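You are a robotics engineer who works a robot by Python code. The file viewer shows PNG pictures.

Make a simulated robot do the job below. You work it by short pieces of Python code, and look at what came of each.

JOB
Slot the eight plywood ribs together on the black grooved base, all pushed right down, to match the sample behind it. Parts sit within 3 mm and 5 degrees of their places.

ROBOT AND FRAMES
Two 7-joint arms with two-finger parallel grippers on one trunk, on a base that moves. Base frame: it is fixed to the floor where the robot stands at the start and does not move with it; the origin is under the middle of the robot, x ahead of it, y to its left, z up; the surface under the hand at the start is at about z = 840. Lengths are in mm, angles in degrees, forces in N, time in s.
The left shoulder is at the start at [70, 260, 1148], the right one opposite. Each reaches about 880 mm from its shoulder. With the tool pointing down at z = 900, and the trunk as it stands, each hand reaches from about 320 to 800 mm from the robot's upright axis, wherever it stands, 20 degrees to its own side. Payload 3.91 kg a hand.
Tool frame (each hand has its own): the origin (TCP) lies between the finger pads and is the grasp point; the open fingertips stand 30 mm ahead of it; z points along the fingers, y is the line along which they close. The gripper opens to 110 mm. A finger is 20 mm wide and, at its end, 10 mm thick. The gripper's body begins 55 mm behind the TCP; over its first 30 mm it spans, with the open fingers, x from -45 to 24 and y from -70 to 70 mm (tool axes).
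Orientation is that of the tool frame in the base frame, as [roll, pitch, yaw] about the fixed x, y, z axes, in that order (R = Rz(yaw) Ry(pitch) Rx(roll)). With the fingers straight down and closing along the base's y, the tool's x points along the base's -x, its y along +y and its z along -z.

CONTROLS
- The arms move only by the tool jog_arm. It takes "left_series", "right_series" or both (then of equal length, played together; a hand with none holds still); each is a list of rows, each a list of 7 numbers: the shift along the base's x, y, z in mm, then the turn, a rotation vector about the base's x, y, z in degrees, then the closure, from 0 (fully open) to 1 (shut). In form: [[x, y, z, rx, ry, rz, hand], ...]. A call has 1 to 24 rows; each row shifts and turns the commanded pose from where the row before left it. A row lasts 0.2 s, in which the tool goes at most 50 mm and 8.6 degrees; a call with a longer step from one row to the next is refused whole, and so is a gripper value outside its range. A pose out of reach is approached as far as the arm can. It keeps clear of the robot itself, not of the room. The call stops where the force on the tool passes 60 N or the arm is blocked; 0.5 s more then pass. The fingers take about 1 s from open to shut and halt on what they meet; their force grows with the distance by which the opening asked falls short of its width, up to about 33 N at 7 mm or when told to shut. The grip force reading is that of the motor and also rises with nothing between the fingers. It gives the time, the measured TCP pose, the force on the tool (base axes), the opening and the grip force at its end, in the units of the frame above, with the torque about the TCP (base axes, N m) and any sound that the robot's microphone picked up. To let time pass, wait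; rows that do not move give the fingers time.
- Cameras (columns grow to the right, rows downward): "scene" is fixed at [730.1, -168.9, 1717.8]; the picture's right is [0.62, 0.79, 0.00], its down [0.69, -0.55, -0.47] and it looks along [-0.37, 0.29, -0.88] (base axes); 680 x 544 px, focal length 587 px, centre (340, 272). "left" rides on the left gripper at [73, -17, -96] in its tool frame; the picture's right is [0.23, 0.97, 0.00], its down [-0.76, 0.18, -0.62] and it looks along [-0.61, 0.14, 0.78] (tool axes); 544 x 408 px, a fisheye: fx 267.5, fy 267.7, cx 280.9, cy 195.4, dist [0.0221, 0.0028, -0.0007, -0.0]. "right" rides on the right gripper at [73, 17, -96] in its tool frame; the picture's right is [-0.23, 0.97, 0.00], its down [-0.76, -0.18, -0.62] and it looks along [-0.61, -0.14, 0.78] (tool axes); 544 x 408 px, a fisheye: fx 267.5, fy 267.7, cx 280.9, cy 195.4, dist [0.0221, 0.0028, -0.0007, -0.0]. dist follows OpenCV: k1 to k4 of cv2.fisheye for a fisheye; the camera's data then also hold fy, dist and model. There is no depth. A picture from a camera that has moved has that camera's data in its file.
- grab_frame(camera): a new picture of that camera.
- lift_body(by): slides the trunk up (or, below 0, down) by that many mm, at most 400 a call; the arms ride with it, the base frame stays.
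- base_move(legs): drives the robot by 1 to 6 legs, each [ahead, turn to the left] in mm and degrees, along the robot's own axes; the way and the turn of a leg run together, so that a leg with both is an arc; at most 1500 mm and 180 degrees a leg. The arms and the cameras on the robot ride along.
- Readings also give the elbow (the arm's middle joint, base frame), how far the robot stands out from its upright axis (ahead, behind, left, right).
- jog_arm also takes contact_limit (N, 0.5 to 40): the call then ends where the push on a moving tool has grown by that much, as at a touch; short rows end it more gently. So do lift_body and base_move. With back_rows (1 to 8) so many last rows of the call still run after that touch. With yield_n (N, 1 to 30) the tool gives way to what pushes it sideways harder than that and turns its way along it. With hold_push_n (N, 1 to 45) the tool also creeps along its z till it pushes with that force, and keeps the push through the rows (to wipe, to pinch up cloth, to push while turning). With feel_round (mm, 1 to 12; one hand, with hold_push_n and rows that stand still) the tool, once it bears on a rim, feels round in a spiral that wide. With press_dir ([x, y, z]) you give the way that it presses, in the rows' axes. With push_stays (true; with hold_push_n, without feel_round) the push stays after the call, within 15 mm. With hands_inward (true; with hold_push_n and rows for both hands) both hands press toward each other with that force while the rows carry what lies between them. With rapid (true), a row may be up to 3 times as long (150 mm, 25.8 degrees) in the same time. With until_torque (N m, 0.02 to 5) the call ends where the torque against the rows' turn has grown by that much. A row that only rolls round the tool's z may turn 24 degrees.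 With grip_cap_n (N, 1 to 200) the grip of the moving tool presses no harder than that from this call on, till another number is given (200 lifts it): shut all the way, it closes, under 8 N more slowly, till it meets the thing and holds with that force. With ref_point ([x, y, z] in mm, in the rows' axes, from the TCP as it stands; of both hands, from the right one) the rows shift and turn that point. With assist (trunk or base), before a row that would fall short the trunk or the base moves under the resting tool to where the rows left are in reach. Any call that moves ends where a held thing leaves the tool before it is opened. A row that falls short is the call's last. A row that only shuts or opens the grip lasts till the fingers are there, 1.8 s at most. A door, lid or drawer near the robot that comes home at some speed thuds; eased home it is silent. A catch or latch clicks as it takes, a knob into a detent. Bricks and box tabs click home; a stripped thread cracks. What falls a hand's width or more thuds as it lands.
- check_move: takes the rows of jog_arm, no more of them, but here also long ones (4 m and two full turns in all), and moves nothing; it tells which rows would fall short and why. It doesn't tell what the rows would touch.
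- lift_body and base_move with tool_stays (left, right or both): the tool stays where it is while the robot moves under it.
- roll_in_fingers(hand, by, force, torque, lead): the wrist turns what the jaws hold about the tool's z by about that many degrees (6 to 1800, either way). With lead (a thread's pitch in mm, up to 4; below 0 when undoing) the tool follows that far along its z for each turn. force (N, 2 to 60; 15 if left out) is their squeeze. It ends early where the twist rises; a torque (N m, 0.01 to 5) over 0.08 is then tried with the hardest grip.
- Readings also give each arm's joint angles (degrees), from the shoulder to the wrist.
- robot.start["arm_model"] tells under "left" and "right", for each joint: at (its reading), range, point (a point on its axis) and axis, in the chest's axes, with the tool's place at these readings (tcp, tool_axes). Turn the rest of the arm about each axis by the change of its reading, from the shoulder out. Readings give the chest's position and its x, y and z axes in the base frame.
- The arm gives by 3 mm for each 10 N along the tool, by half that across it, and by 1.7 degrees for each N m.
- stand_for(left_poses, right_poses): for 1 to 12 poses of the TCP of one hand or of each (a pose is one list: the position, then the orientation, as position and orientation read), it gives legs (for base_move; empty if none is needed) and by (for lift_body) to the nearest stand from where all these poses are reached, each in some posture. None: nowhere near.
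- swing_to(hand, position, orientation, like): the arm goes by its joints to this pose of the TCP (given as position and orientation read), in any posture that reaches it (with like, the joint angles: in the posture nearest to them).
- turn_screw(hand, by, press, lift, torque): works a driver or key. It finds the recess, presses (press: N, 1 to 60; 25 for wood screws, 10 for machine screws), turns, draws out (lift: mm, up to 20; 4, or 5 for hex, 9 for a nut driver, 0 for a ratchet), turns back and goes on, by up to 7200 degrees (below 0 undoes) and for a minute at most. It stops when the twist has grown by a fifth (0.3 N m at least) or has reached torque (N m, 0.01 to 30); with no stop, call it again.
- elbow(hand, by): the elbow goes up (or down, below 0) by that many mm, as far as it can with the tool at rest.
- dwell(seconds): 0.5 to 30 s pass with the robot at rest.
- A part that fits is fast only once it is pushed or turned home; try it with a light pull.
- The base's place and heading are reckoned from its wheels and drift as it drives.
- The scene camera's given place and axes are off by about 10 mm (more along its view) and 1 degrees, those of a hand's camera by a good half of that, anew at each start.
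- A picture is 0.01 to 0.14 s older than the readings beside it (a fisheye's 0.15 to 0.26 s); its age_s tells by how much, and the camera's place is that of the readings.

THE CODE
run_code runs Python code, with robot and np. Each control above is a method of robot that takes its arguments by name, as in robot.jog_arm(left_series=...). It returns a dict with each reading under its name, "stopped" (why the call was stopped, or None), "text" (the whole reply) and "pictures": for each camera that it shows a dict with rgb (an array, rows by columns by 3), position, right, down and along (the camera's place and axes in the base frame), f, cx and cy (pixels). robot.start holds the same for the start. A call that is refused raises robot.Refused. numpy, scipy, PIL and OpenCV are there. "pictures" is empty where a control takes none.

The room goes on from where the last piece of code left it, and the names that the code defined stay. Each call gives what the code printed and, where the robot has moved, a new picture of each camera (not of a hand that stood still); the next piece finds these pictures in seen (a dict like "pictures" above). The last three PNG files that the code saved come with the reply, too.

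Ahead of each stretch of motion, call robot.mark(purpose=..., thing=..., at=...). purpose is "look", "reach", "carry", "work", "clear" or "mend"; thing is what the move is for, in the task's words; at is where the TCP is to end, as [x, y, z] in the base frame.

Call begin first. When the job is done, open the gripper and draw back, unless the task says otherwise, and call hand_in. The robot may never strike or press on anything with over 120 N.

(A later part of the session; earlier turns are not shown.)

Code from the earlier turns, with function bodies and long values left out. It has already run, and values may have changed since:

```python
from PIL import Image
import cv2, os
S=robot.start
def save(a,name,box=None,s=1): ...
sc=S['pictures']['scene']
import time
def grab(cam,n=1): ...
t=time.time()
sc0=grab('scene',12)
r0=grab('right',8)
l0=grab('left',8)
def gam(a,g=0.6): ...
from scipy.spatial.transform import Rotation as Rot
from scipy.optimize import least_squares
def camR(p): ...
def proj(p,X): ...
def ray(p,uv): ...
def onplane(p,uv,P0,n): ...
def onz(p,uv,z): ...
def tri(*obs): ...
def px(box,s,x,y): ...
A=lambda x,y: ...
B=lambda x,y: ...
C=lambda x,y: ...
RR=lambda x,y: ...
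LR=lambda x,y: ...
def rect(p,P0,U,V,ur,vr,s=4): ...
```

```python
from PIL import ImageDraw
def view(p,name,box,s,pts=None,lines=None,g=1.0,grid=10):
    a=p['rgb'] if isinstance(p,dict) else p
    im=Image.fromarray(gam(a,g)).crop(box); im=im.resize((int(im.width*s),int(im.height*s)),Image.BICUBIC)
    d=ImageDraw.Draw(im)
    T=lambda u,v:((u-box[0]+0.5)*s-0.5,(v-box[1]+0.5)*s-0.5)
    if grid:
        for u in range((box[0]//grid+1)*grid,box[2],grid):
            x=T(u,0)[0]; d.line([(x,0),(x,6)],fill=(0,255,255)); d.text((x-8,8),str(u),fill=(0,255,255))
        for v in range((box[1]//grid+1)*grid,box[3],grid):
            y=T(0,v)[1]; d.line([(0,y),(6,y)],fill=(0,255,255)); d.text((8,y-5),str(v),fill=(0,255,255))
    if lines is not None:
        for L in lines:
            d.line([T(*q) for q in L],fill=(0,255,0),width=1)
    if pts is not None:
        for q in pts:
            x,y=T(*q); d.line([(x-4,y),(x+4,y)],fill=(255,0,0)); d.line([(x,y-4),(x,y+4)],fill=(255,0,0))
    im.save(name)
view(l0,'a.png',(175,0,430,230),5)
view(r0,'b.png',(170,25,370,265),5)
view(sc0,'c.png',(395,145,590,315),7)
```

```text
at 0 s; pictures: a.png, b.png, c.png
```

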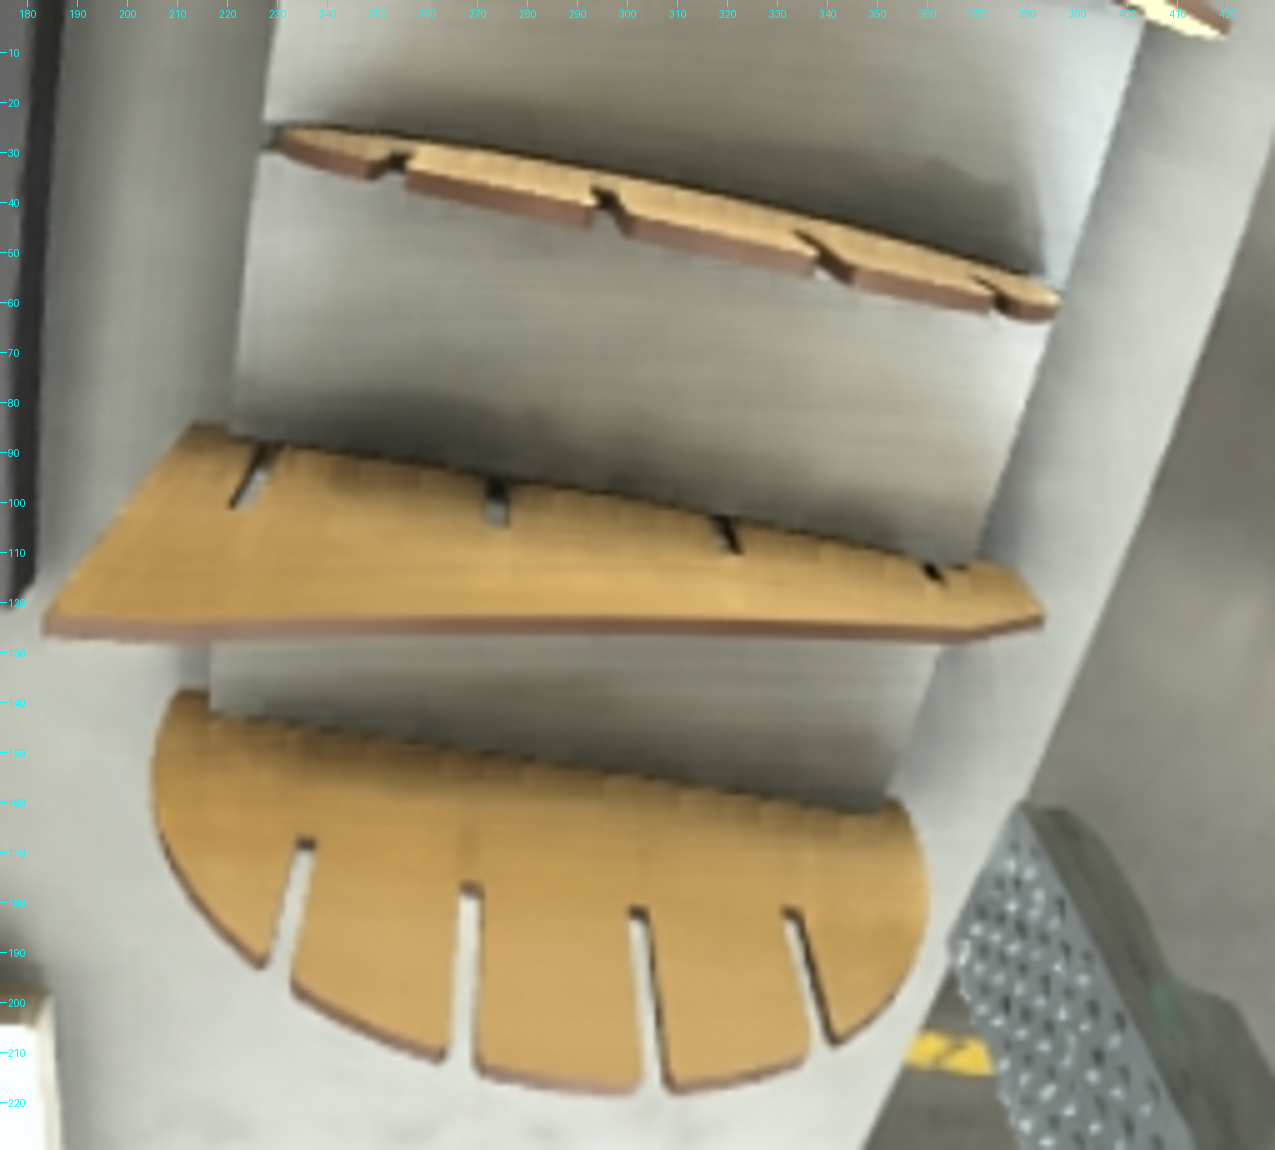

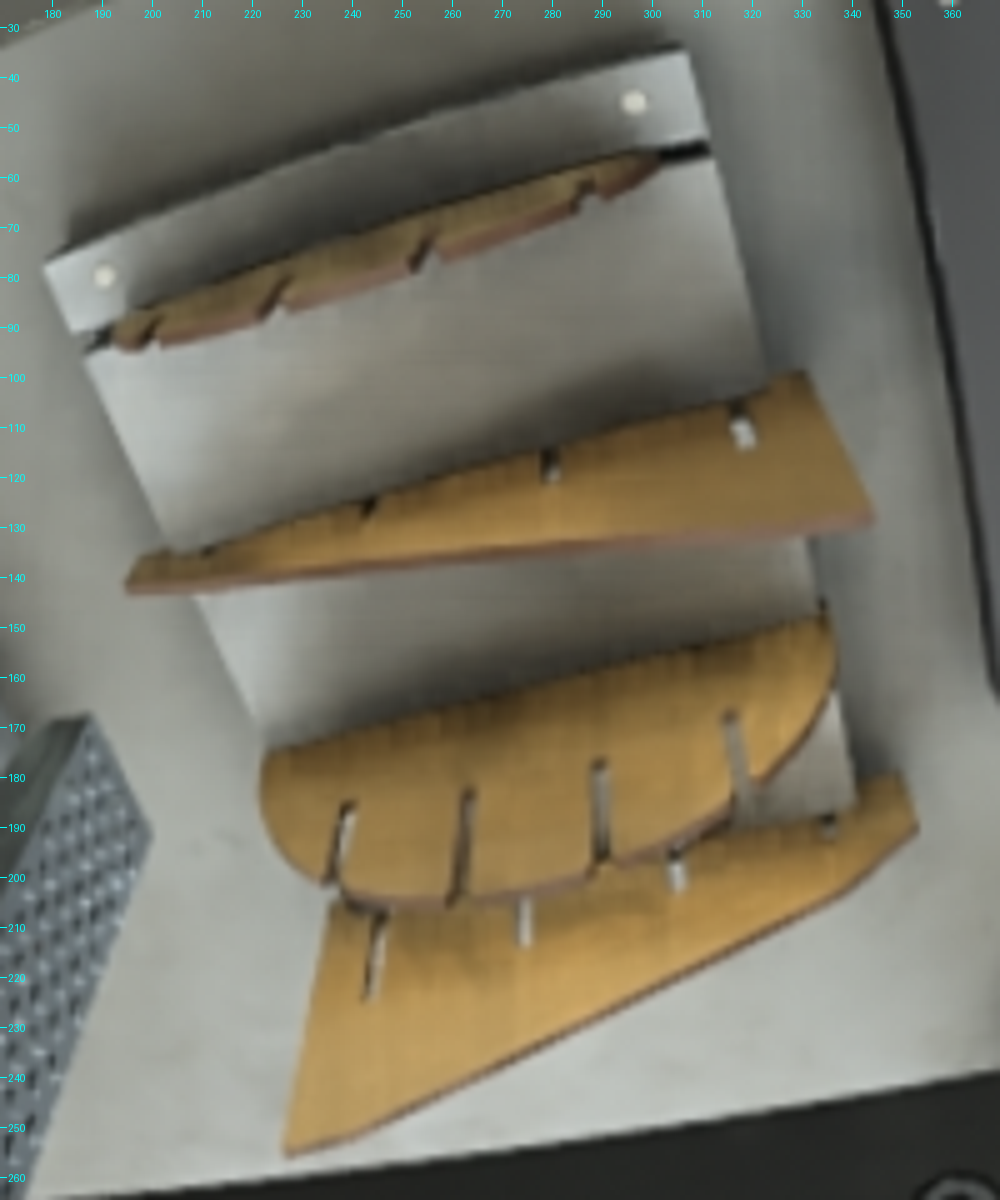

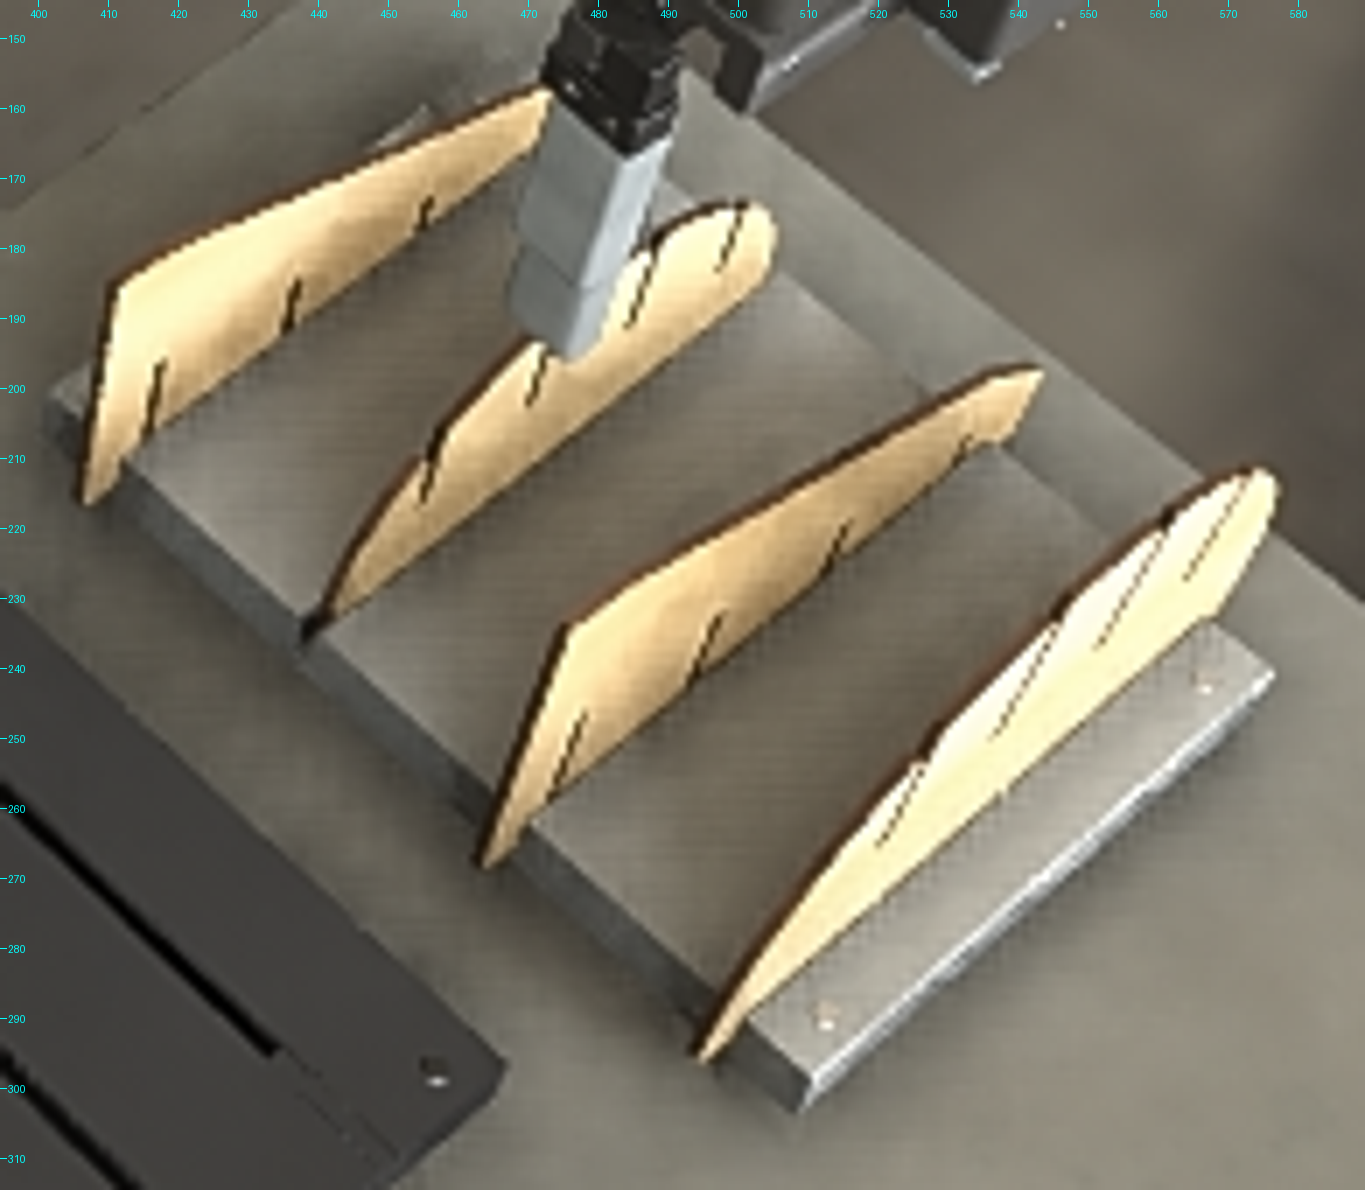

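```python
def corr(p,c):
    q=dict(p); R=camR(p); q['position']=np.asarray(p['position'])+R@c[:3]
    R2=R@Rot.from_rotvec(np.radians(c[3:6])).as_matrix()
    q['right'],q['down'],q['along']=R2.T
    return q
def F(pose,loc):
    loc=np.asarray(loc,float); a=np.radians(pose[3]); c,s=np.cos(a),np.sin(a)
    return np.stack([pose[0]+c*loc[...,0]-s*loc[...,1],pose[1]+s*loc[...,0]+c*loc[...,1],pose[2]+loc[...,2]],-1)
La=lambda x,y:px((175,0),5,x,y); Rb=lambda x,y:px((170,25),5,x,y); Sc=lambda x,y:px((395,145),7,x,y)
P0=dict(cs=np.zeros(6),cr=np.zeros(6),cl=np.zeros(6),base=np.array([427,131,858,2.6]),rr=np.array([470,-115,860,2.6]),lr=np.array([448,380,860,2.6]),
        bs=np.array([97.,100]),bh=np.array([110.,112]),gp=np.array([50.]),gl=np.array([189.,175,160,144]),rs=np.array([118.,69]),rh=np.array([128.,82]),rp=np.array([70.]))
sig=dict(cs=[8,8,14,.8,.8,.8],cr=[4,4,5,.45,.45,.45],cl=[4,4,5,.45,.45,.45])
def bscrew(i,j): return lambda P:F(P['base'],[i*P['bs'][0],j*P['bs'][1],0.5])
def bcorn(i,j): return lambda P:F(P['base'],[i*P['bh'][0],j*P['bh'][1],0])
def gend(k,i): return lambda P:F(P['base'],[i*P['gl'][k]/2,(k-1.5)*P['gp'][0],0])
def rscrew(r,i,j): return lambda P:F(P[r],[i*P['rs'][0],j*P['rs'][1],0.5])
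def rcorn(r,i,j): return lambda P:F(P[r],[i*P['rh'][0],j*P['rh'][1],0])
def rgro(r,k,j,o=0): return lambda P:F(P[r],[(k-1.5)*P['rp'][0]+o,j*P['rh'][1],0])
PIC={'s0':(sc0,'cs'),'r0':(r0,'cr'),'l0':(l0,'cl')}
OBS=[('s0',bscrew(-1,-1),A(102,434)),('s0',bscrew(-1,1),A(549,102)),('s0',bscrew(1,1),A(960,490)),('s0',bscrew(1,-1),A(507,876)),
('r0',bscrew(-1,-1),B(698,82)),('r0',bscrew(-1,1),B(1166,40)),('r0',bscrew(1,1),B(1148,482)),('r0',bscrew(1,-1),B(767,564)),
('l0',bscrew(1,1),C(495,341)),('l0',bscrew(1,-1),C(129,321)),
('s0',bcorn(-1,-1),A(51,441)),('s0',bcorn(-1,1),A(559,63)),('s0',bcorn(1,1),A(1012,485)),('s0',bcorn(1,-1),A(490,930)),
('r0',bcorn(-1,-1),B(652,60)),('r0',bcorn(-1,1),B(1190,16)),('r0',bcorn(1,1),B(1170,492)),('r0',bcorn(1,-1),B(738,585)),
('l0',bcorn(1,1),C(530,364)),('l0',bcorn(1,-1),C(114,338))]
for k,(a,b) in enumerate([((172,402),(557,815)),((299,330),(659,698)),((426,260),(755,586)),((548,195),(848,478))]):
    OBS+=[('s0',gend(k,-1),A(*a)),('s0',gend(k,1),A(*b))]
for k,a in enumerate([(768,82),(900,85),(1019,96),(1123,112)]): OBS.append(('r0',gend(k,-1),B(*a)))
for k,a in [(1,(925,503)),(2,(1024,468)),(3,(1114,435))]: OBS.append(('r0',gend(k,1),B(*a)))
for k,a in enumerate([(164,312),(241,297),(332,282),(437,268)]): OBS.append(('l0',gend(k,1),C(*a)))
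OBS+=[('s0',rscrew('rr',-1,-1),RR(135,376)),('s0',rscrew('rr',-1,1),RR(502,101)),('s0',rscrew('rr',1,1),RR(992,672)),('s0',rscrew('rr',1,-1),RR(612,1005)),
('r0',rscrew('rr',-1,-1),Rb(104,276)),('r0',rscrew('rr',-1,1),Rb(634,102)),
('s0',rcorn('rr',-1,-1),RR(77,384)),('s0',rcorn('rr',-1,1),RR(522,54)),('s0',rcorn('rr',1,1),RR(1053,660)),('s0',rcorn('rr',1,-1),RR(597,1072)),
('r0',rcorn('rr',-1,-1),Rb(44,262)),('r0',rcorn('rr',-1,1),Rb(686,48)),
('r0',rgro('rr',0,1),Rb(709,148)),('r0',rgro('rr',0,-1),Rb(80,347)),('s0',rgro('rr',0,1),RR(567,110)),('s0',rgro('rr',0,-1),RR(123,441)),
('r0',rgro('rr',1,1,-2.5),Rb(766,388)),('r0',rgro('rr',3,1,-2.5),Rb(857,806)),
('s0',rgro('rr',3,-1,2.5),RR(549,1012)),('s0',rgro('rr',3,1,2.5),RR(1010,612)),('s0',rgro('rr',1,1,2.5),RR(717,275)),('s0',rgro('rr',1,-1,2.5),RR(262,627)),
('s0',rscrew('lr',1,-1),Sc(826,1016)),('s0',rscrew('lr',1,1),Sc(1205,682)),('s0',rcorn('lr',1,-1),Sc(812,1077)),('s0',rcorn('lr',1,1),Sc(1275,670)),('s0',rcorn('lr',-1,-1),Sc(47,392)),
('s0',rgro('lr',1,-1),Sc(310,628)),('s0',rgro('lr',2,-1,2.5),Sc(529,824)),('s0',rgro('lr',3,-1,2.5),Sc(746,1017)),('s0',rgro('lr',3,1,2.5),Sc(1210,618)),('s0',rgro('lr',2,1,2.5),Sc(992,445)),('s0',rgro('lr',0,-1,2.5),Sc(121,461)),
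('l0',rgro('lr',1,-1),La(261,137)),('l0',rgro('lr',2,-1,-2.5),La(229,435)),('l0',rgro('lr',3,-1,-2.5),La(210,711)),('l0',rgro('lr',3,1,-2.5),La(882,813)),('l0',rgro('lr',2,1,-2.5),La(970,566)),
]
def pack(P,keys): return np.concatenate([P[k] for k in keys])
def unpack(x,P,keys):
    Q=dict(P); i=0
    for k in keys: n=len(P[k]); Q[k]=x[i:i+n]; i+=n
    return Q
def res0(x):
    P=unpack(x,P0,keys); cams={n:corr(p,P[c]) for n,(p,c) in PIC.items()}
    r=[(proj(cams[n],f(P))-uv)/0.4 for n,f,uv in OBS]
    r+=[P[k]/np.array(s) for k,s in sig.items()]
    r.append([(P['rr'][2]-P['lr'][2])/0.1])
    return np.concatenate(r)
keys=list(P0); o=least_squares(res0,pack(P0,keys),loss='soft_l1'); P=unpack(o.x,P0,keys)
sd=unpack(np.sqrt(np.diag(np.linalg.inv(o.jac.T@o.jac))),P0,keys)
for k in keys: print(k,P[k],sd[k])
print((o.fun[:2*len(OBS)]*0.4).reshape(-1,2).T)
cams={n:corr(p,P[c]) for n,(p,c) in PIC.items()}
def ribface(cam,r,k,side,s=3):
    O=F(P[r],[(k-1.5)*P['rp'][0]+side*2,0,0]); U=F(P[r],[0,-1,0])-F(P[r],[0,0,0])
    im=rect(cam,O,U,[0,0,-1],(-110,110),(-110,15),s).copy()
    for u in range(-100,101,20): cv2.line(im,(int((u+110)*s),0),(int((u+110)*s),10 if u else 30),(0,255,255),1)
    for v in range(0,101,10): cv2.line(im,(0,int((110-v)*s)),(10,int((110-v)*s)),(0,255,255),1); cv2.putText(im,str(v),(12,int((110-v)*s)+4),0,0.35,(0,255,255))
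    return im
save(np.vstack([np.hstack([ribface(cams['s0'],'rr',k,1),ribface(cams['r0'],'rr',k,-1)]) for k in range(4)]),'a.png')
save(np.vstack([np.hstack([ribface(cams['s0'],'lr',k,1),ribface(cams['l0'],'lr',k,-1)]) for k in range(4)]),'b.png')
```

```text
cs [ 1.23 -6.51  8.74  0.03 -0.45 -0.5 ] [4.83 7.39 9.75 0.21 0.22 0.28]
cr [-0.   -0.15 -7.02  0.05 -0.24 -0.22] [3.6  3.13 7.56 0.2  0.24 0.27]
cl [-2.39  0.47 11.67 -0.24  0.07  0.09] [4.5  3.16 8.07 0.43 0.26 0.26]
base [420.5  130.   867.47   3.17] [5.46 3.12 8.85 0.32]
rr [ 463.58 -111.35  866.73    3.26] [5.7  4.28 8.84 0.32]
lr [435.98 375.44 866.74   3.27] [5.87 5.12 8.84 0.33]
bs [97.76 97.51] [1.43 1.41]
bh [106.9  111.58] [1.56 1.61]
gp [48.86] [0.71]
gl [186.13 171.62 156.36 140.71] [2.75 2.54 2.32 2.14]
rs [116.8   68.31] [1.7  1.03]
rh [126.17  82.79] [1.83 1.23]
rp [68.28] [1.01]
[[ 0.01 -0.02  0.38  0.08 -0.05  0.19  0.25  0.31  0.17  0.24 -0.13  0.42  0.2   0.53 -0.25  0.17 -0.53  0.02  0.02  0.4  -0.45 -0.08  0.06 -0.23  0.06 -0.11
   0.5  -0.22 -0.02  0.01 -0.14 -0.09 -0.06 -0.3  -0.05 -0.12 -0.13 -0.32 -0.19  0.24  0.22  0.5   0.57  0.27  0.07  0.3   0.07  0.26 -0.66 -0.25 -0.37  0.12
  -0.12  0.19 -0.12  1.    0.16 -0.64 -0.98 -1.61 -0.7   0.06  0.06  0.4  -0.14  0.25  0.28 -0.34 -0.2  -0.87 -0.9   0.16  0.04  0.21  0.29 -0.28 -0.26]
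 [-0.01  0.03  0.16 -0.04 -0.62  0.01 -0.33 -0.39 -0.52  0.08 -0.01  0.17  0.01 -0.25  0.26  0.38  0.19  0.5  -0.09  0.14 -0.23 -0.11 -0.1   0.1   0.13  0.04
  -0.22 -0.06  0.01  0.2  -0.03 -0.49  0.24  0.04 -0.08 -0.13  0.08  0.08 -0.02  0.31  0.28  0.02  0.3   0.01 -0.07  0.36  0.17  0.8   0.11  0.21  0.12 -0.92
  -0.45 -0.59  0.67  0.66 -0.02 -0.66 -0.87 -1.29 -0.25 -0.13 -0.12  0.58  0.52  0.15  0.2  -0.26  0.15 -0.15 -0.64 -0.3  -1.43  0.2   0.38  0.36 -0.1 ]]
at 0 s; pictures: a.png, b.png
```

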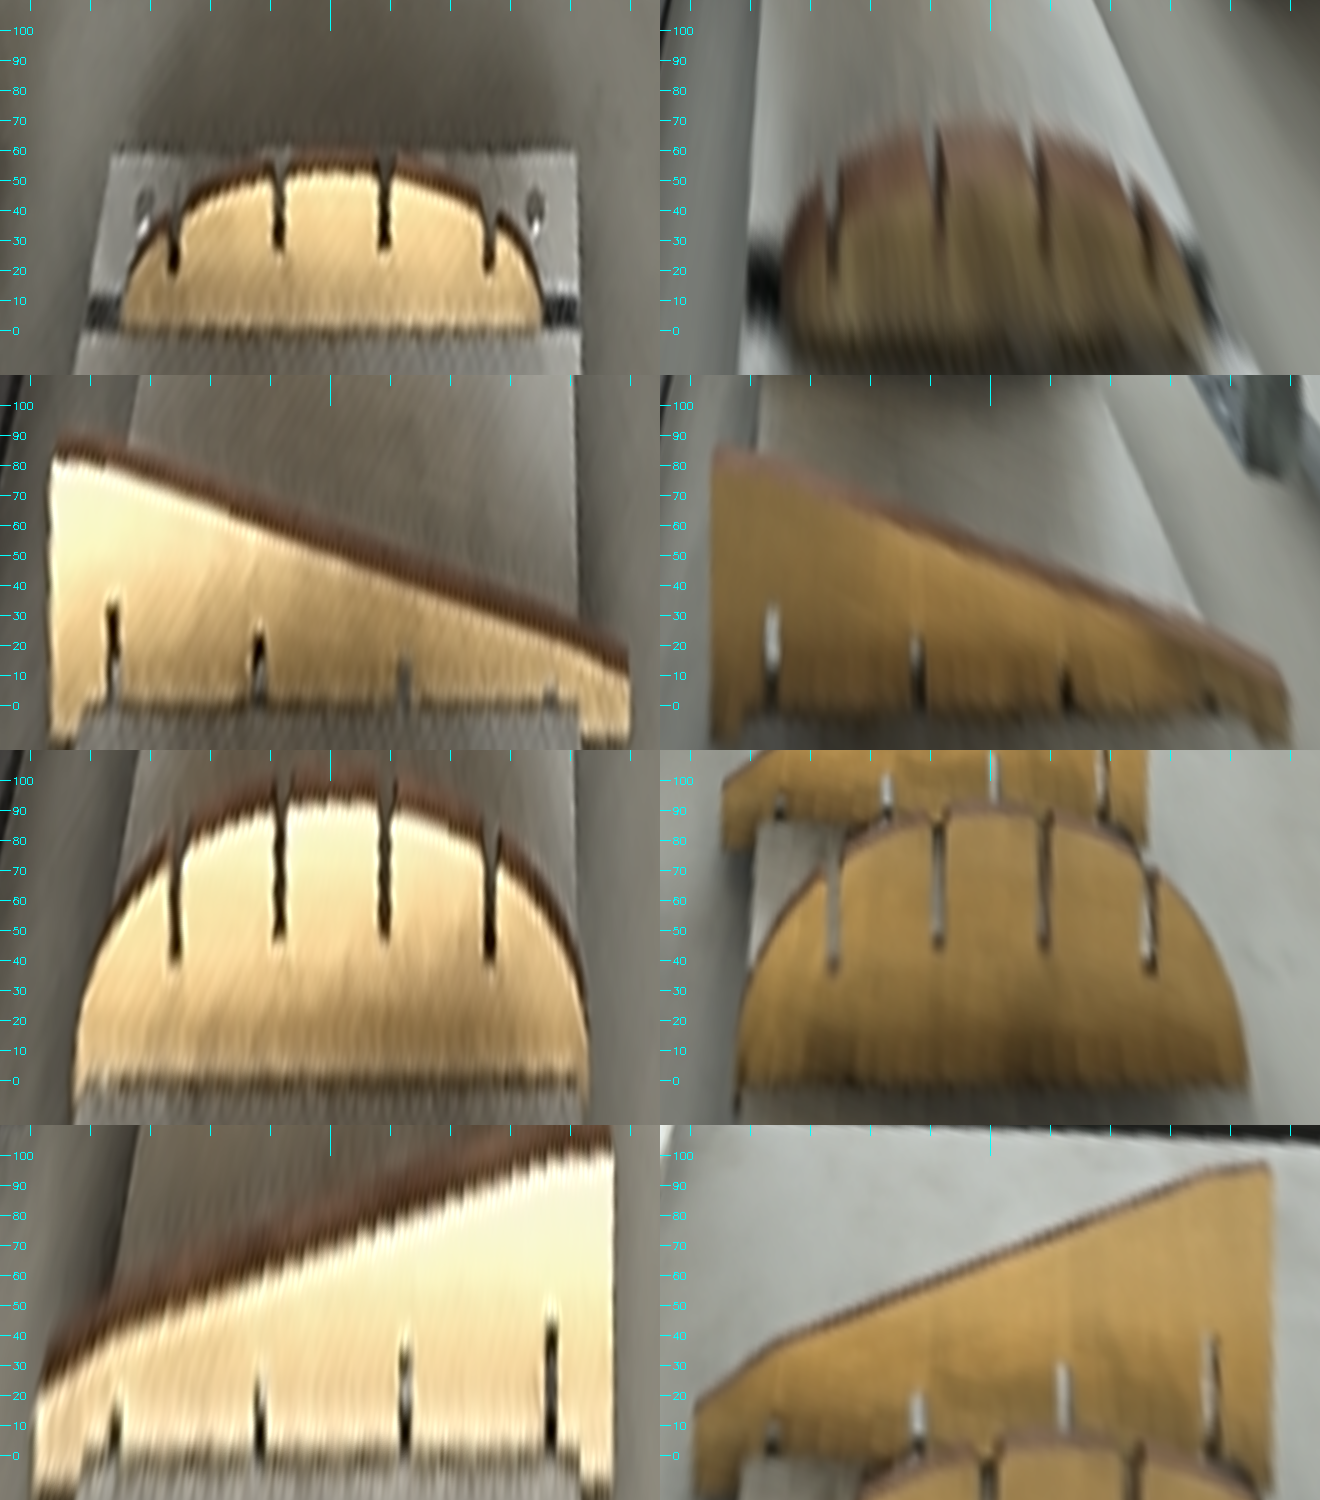

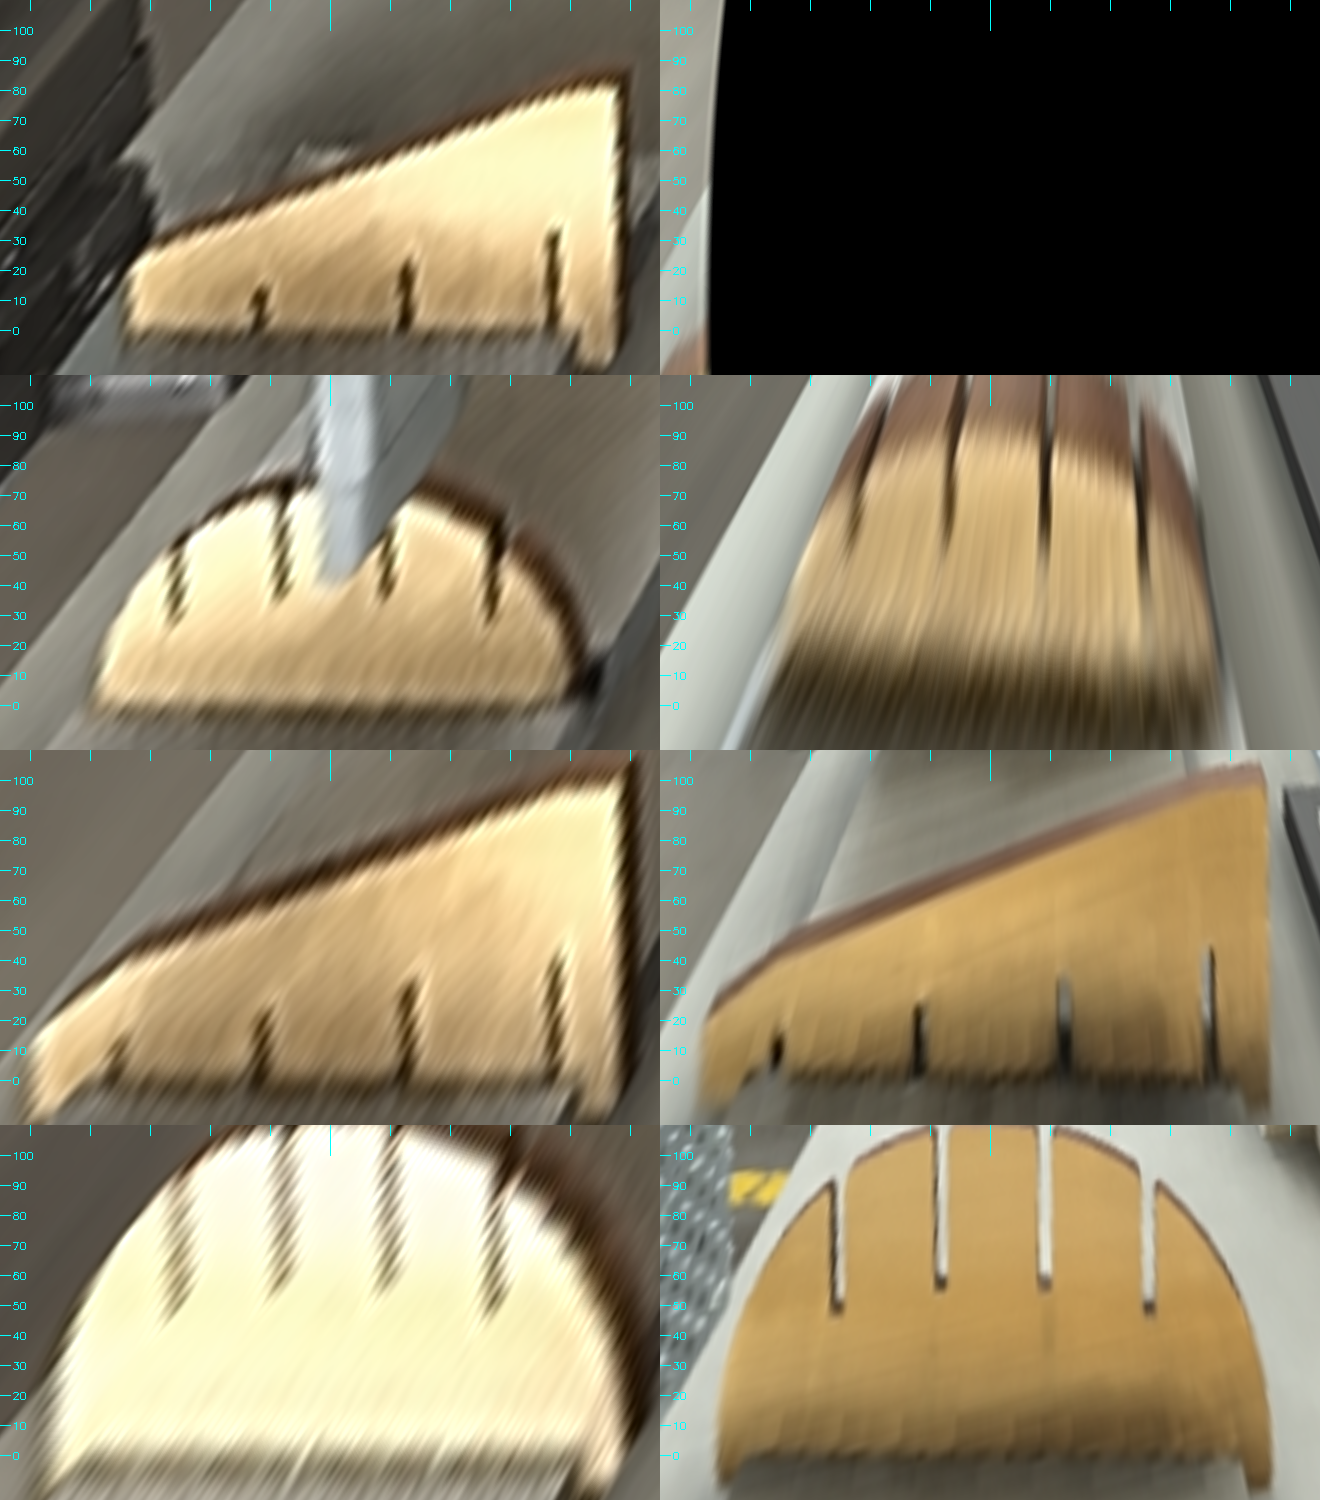

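```python
def toolT(r,h): return np.array(r[h+'_position'],float),Rot.from_euler('xyz',r[h+'_orientation'],degrees=True).as_matrix()
for h,p in(('left',l0),('right',r0)):
    t,R=toolT(S,h); print(h,R.T@(p['position']-t),(R.T@camR(p)).T.round(4).tolist(),p['position'],S['pictures'][h]['position'])
    w=S[h+'_grip_width']/2
    L=[]
    for sy in(-1,1):
        pts=np.array([[-10,sy*w,-30],[-10,sy*w,0],[-10,sy*w,30],[10,sy*w,30],[10,sy*w,0],[10,sy*w,-30],[10,sy*w,0],[10,sy*w,30],[10,sy*(w+10),30],[10,sy*(w+10),0]])
        L.append(proj(p,t+pts@R.T))
    view(p,h+'.png',(20,90,500,300),3,lines=L,g=0.8,grid=20)
print(S['text'])
# sample
cs=cams['s0']; SA=lambda x,y:px((410,340),5,x,y)
for z in(855,867,880,900): print(z,onz(cs,SA(179,606),z),onz(cs,SA(637,166),z),onz(cs,SA(1187,684),z))
view(sc0,'c.png',(450,380,640,544),7,g=0.7)
```

```text
left [ 71.4 -16.1 -95.2] [[0.2278, 0.9737, 0.0012], [-0.7621, 0.179, -0.6223], [-0.6061, 0.1408, 0.7828]] [ 375.8  340.2 1155.1] [ 375.8  340.2 1155.1]
right [ 70.6  18.4 -95.2] [[-0.2267, 0.974, 0.0001], [-0.7616, -0.1773, -0.6234], [-0.6071, -0.1414, 0.7819]] [ 307.5  -58.1 1188.7] [ 307.5  -58.1 1188.7]
time_s: 0.0
left_position: [447.2, 356.3, 1059.9]
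left_orientation: [180.0, 0.0, -180.0]
left_wrist_force: [0.0, 0.0, 1.0]
left_wrist_torque: [0.03, 0.04, 0.0]
left_grip_width: 109.7
left_finger_force: 0.0
left_joint angles: [-27.0, 145.4, 25.2, 118.8, -51.1, 33.3, 156.8]
left_elbow: [239.6, 465.1, 1420.9]
right_position: [378.1, -76.5, 1093.5]
right_orientation: [-180.0, 0.0, -180.0]
right_wrist_force: [0.5, 0.2, 0.2]
right_wrist_torque: [0.03, 0.0, 0.01]
right_grip_width: 110.2
right_finger_force: 0.0
right_joint angles: [122.4, 14.0, -84.3, 121.6, -83.6, 33.7, -158.9]
right_elbow: [383.5, -321.8, 1353.1]
trunk travel left (down, up): [-658.0, 282.0]
robot x, y, heading: [0.6, 1.1, 0.1]
stands out: [499.0, 284.0, 544.0, 388.0]
chest position: [-0.8, 1.1, 1147.4]
chest axes: [[1.0, 0.0, -0.0002], [0.0, 1.0, -0.0001], [0.0002, 0.0001, 1.0]]
855 [687.36  50.76 855.  ] [676.47 248.38 855.  ] [874.68 259.23 855.  ]
867 [687.86  47.79 867.  ] [677.12 242.65 867.  ] [872.56 253.34 867.  ]
880 [688.4   44.57 880.  ] [677.83 236.43 880.  ] [870.27 246.96 880.  ]
900 [689.23  39.62 900.  ] [678.92 226.87 900.  ] [866.74 237.15 900.  ]
at 0 s; pictures: left.png, right.png, c.png
```

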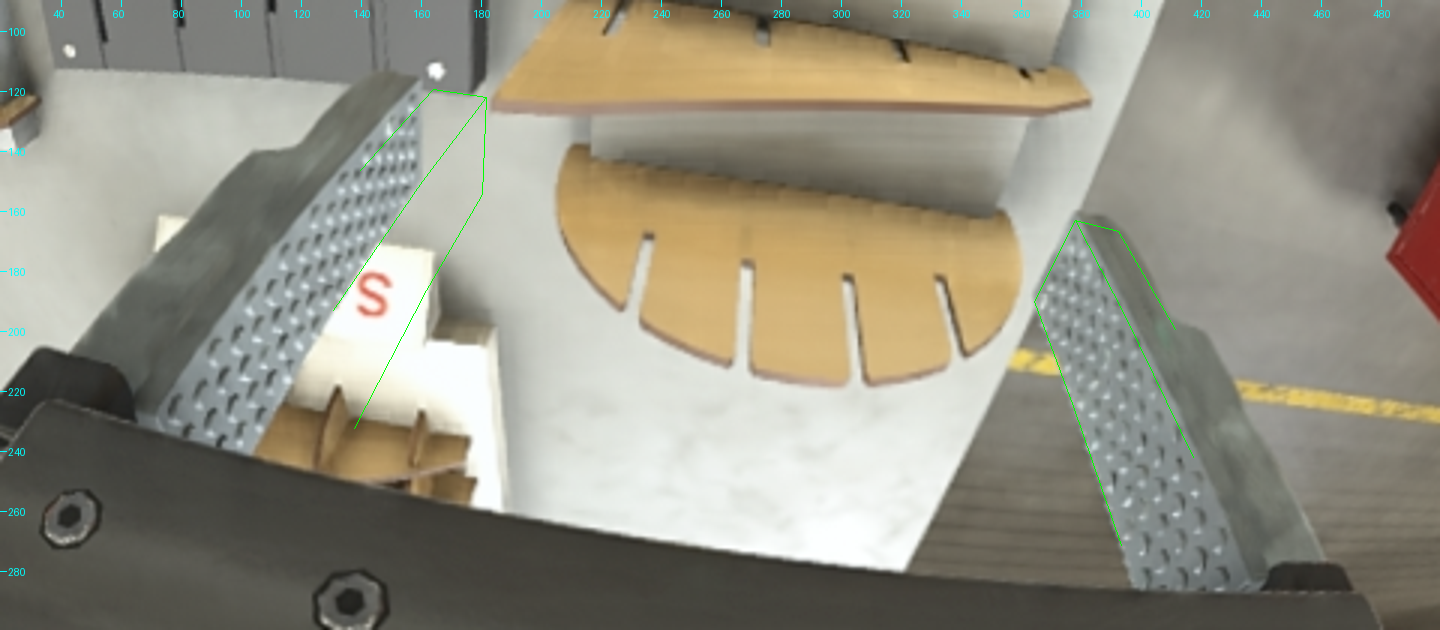

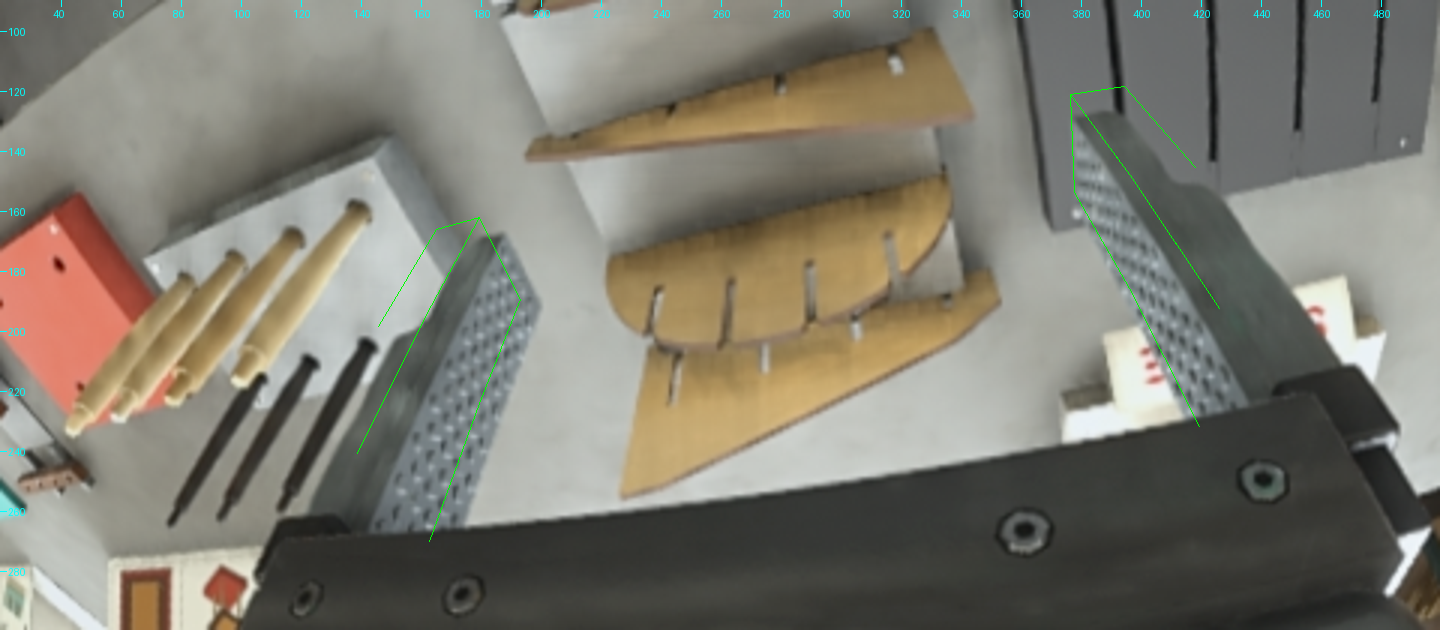

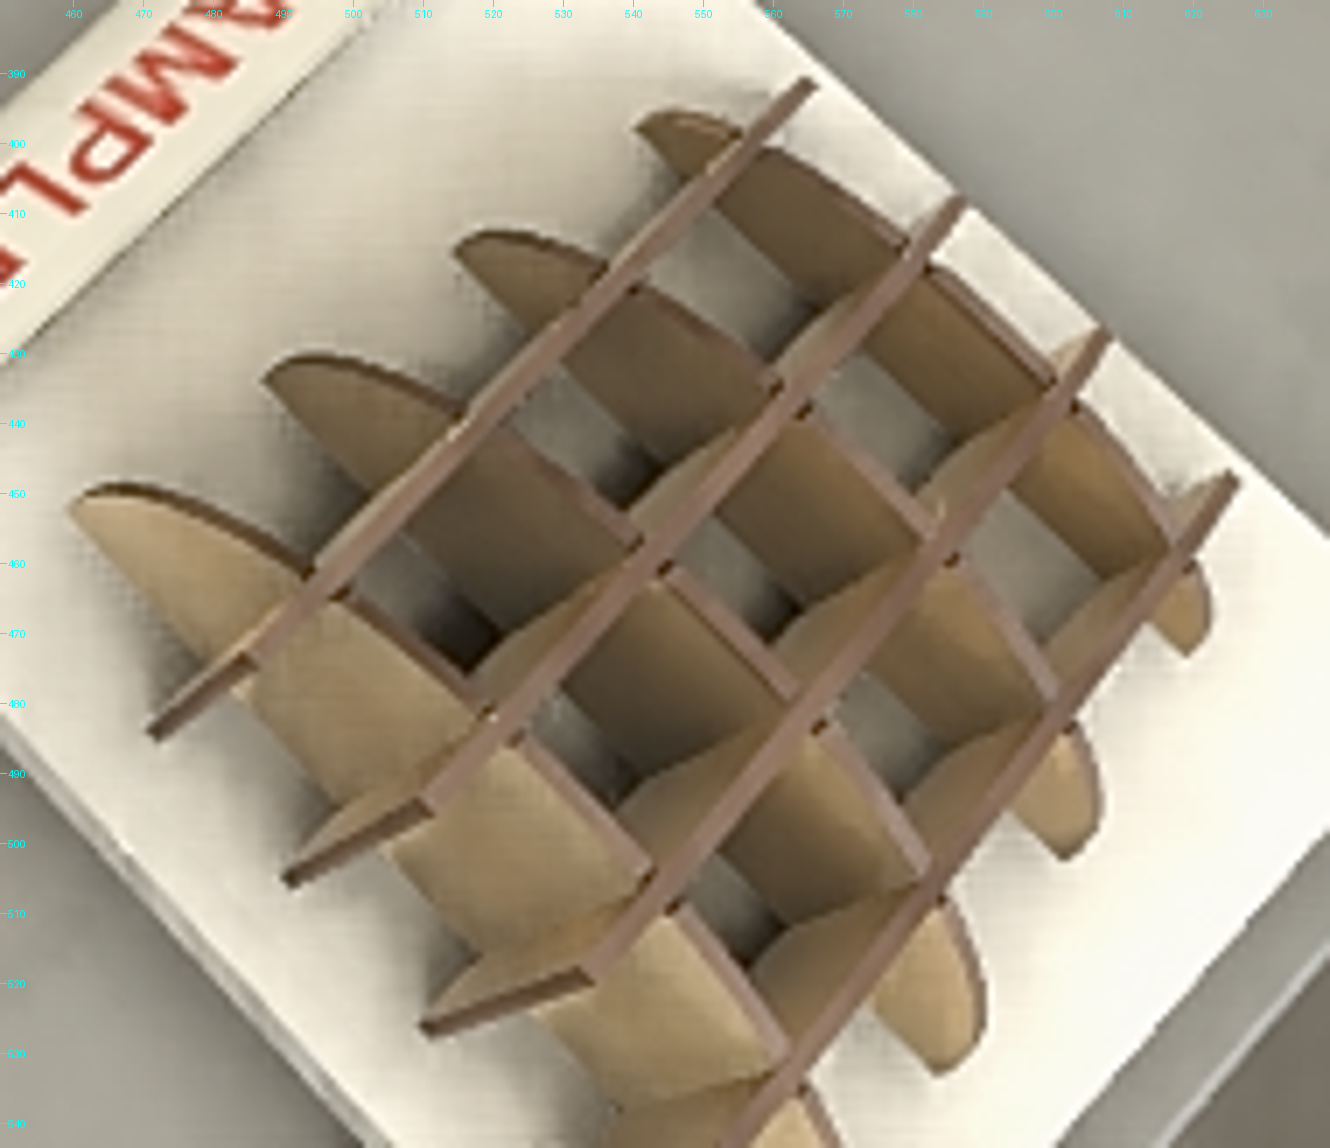

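```python
Fp=lambda x,y:px((20,90),3,x,y)
def fing(h,r,sx,sy):
    t,R=toolT(r,h); w=110/2; X=t+R@np.array([sx*10,sy*w,30]); return lambda P:X
OBS+=[('l0',fing('left',S,1,-1),Fp(421,78)),('l0',fing('left',S,-1,-1),Fp(421,190)),('l0',fing('left',S,1,1),Fp(1078,212)),('l0',fing('left',S,-1,1),Fp(1033,297)),
('r0',fing('right',S,1,-1),Fp(503,232)),('r0',fing('right',S,-1,-1),Fp(542,303)),('r0',fing('right',S,1,1),Fp(1074,115)),('r0',fing('right',S,-1,1),Fp(1078,212))]
o=least_squares(res0,pack(P,keys),loss='soft_l1'); P=unpack(o.x,P0,keys)
sd=unpack(np.sqrt(np.diag(np.linalg.inv(o.jac.T@o.jac))),P0,keys)
for k in keys: print(k,P[k],sd[k])
print((o.fun[:2*len(OBS)]*0.4).reshape(-1,2)[-8:].T)
RD=np.diag([-1.,1,-1])
def Ryaw(a): return Rot.from_euler('z',a,degrees=True).as_matrix()@RD
def rowsto(seq,cur,yaw=0):
    out=[];cur=np.array(cur,float)
    for p,y in seq:
        out.append([*(np.array(p)-cur),0,0,y-yaw,0.6]); cur=np.array(p,float); yaw=y
    return [[float(v) for v in r] for r in out]
rs=rowsto([((497,-109,1025),-87),((497,-109,950),-87),((497,-109,1080),-87),((422,105,1080),-177),((422,105,950),-177),((422,105,1030),-177),((361,-117,1020),-267),((361,-117,915),-267),((361,-117,1050),-267),((417,205,1050),-177),((417,205,915),-177),((417,205,1030),-177),((430,-113,1030),-267),((430,-113,920),-267),((430,-113,1060),-267),((370,128,1060),-87),((370,128,930),-87),((370,128,1030),-87),((566,-105,1030),-87),((566,-105,940),-87)],S['right_position'])
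print(robot.check_move(right_series=rs)['text'])
ls=rowsto([((538,381,1040),-87),((538,381,970),-87),((538,381,1100),-87),((425,57,1100),3),((425,57,970),3),((425,57,1040),3),((402,374,1030),-87),((402,374,930),-87),((402,374,1060),-87),((420,155,1060),3),((420,155,930),3),((420,155,1030),3),((334,370,1030),-87),((334,370,920),-87),((334,370,1060),-87),((370,128,1060),-87),((370,128,930),-87)],S['left_position'])
print(robot.check_move(left_series=ls)['text'])
```

```text
cs [ 2.57 -3.58 -4.59 -0.01 -0.43 -0.56] [3.27 3.43 2.09 0.2  0.18 0.12]
cr [-1.83 -1.87 -5.66  0.12 -0.27 -0.32] [0.46 0.55 0.36 0.19 0.15 0.14]
cl [ 4.9  -1.62 15.03 -0.52  0.14  0.09] [0.51 0.75 0.3  0.33 0.19 0.11]
base [421.67 132.69 856.98   3.21] [0.96 0.44 1.29 0.14]
rr [ 466.05 -114.53  856.36    3.33] [1.   0.8  1.22 0.15]
lr [437.37 384.16 856.36   3.31] [1.21 0.74 1.22 0.17]
bs [100.09  99.86] [0.38 0.3 ]
bh [109.46 114.27] [0.41 0.33]
gp [50.03] [0.18]
gl [190.5  175.69 160.08 144.05] [0.86 0.79 0.72 0.79]
rs [119.57  69.99] [0.46 0.35]
rh [129.16  84.85] [0.48 0.35]
rp [69.92] [0.31]
[[-0.13  0.23  0.05 -0.06  0.04 -0.06  0.11 -0.14]
 [ 0.18 -1.31 -0.23  1.48 -0.47  2.    0.49 -0.72]]
right hand would fall short: row 10, 11, 12, 13 (row 10: the arm would meet the robot's body; short by 69.0 mm and 19.0 degrees; another posture of the arm reaches the last pose; with assist the robot looks for a place from which the rows are in reach)
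left hand would fall short: row 4, 5, 6, 7, 10, 11, 12, 13, 16, 17 (row 4: joint 2, 5 at its end (1 is at the shoulder); short by 219.0 mm and 57.0 degrees; another posture of the arm reaches the last pose; with assist the robot looks for a place from which the rows are in reach)
at 0 s; pictures: scene
```

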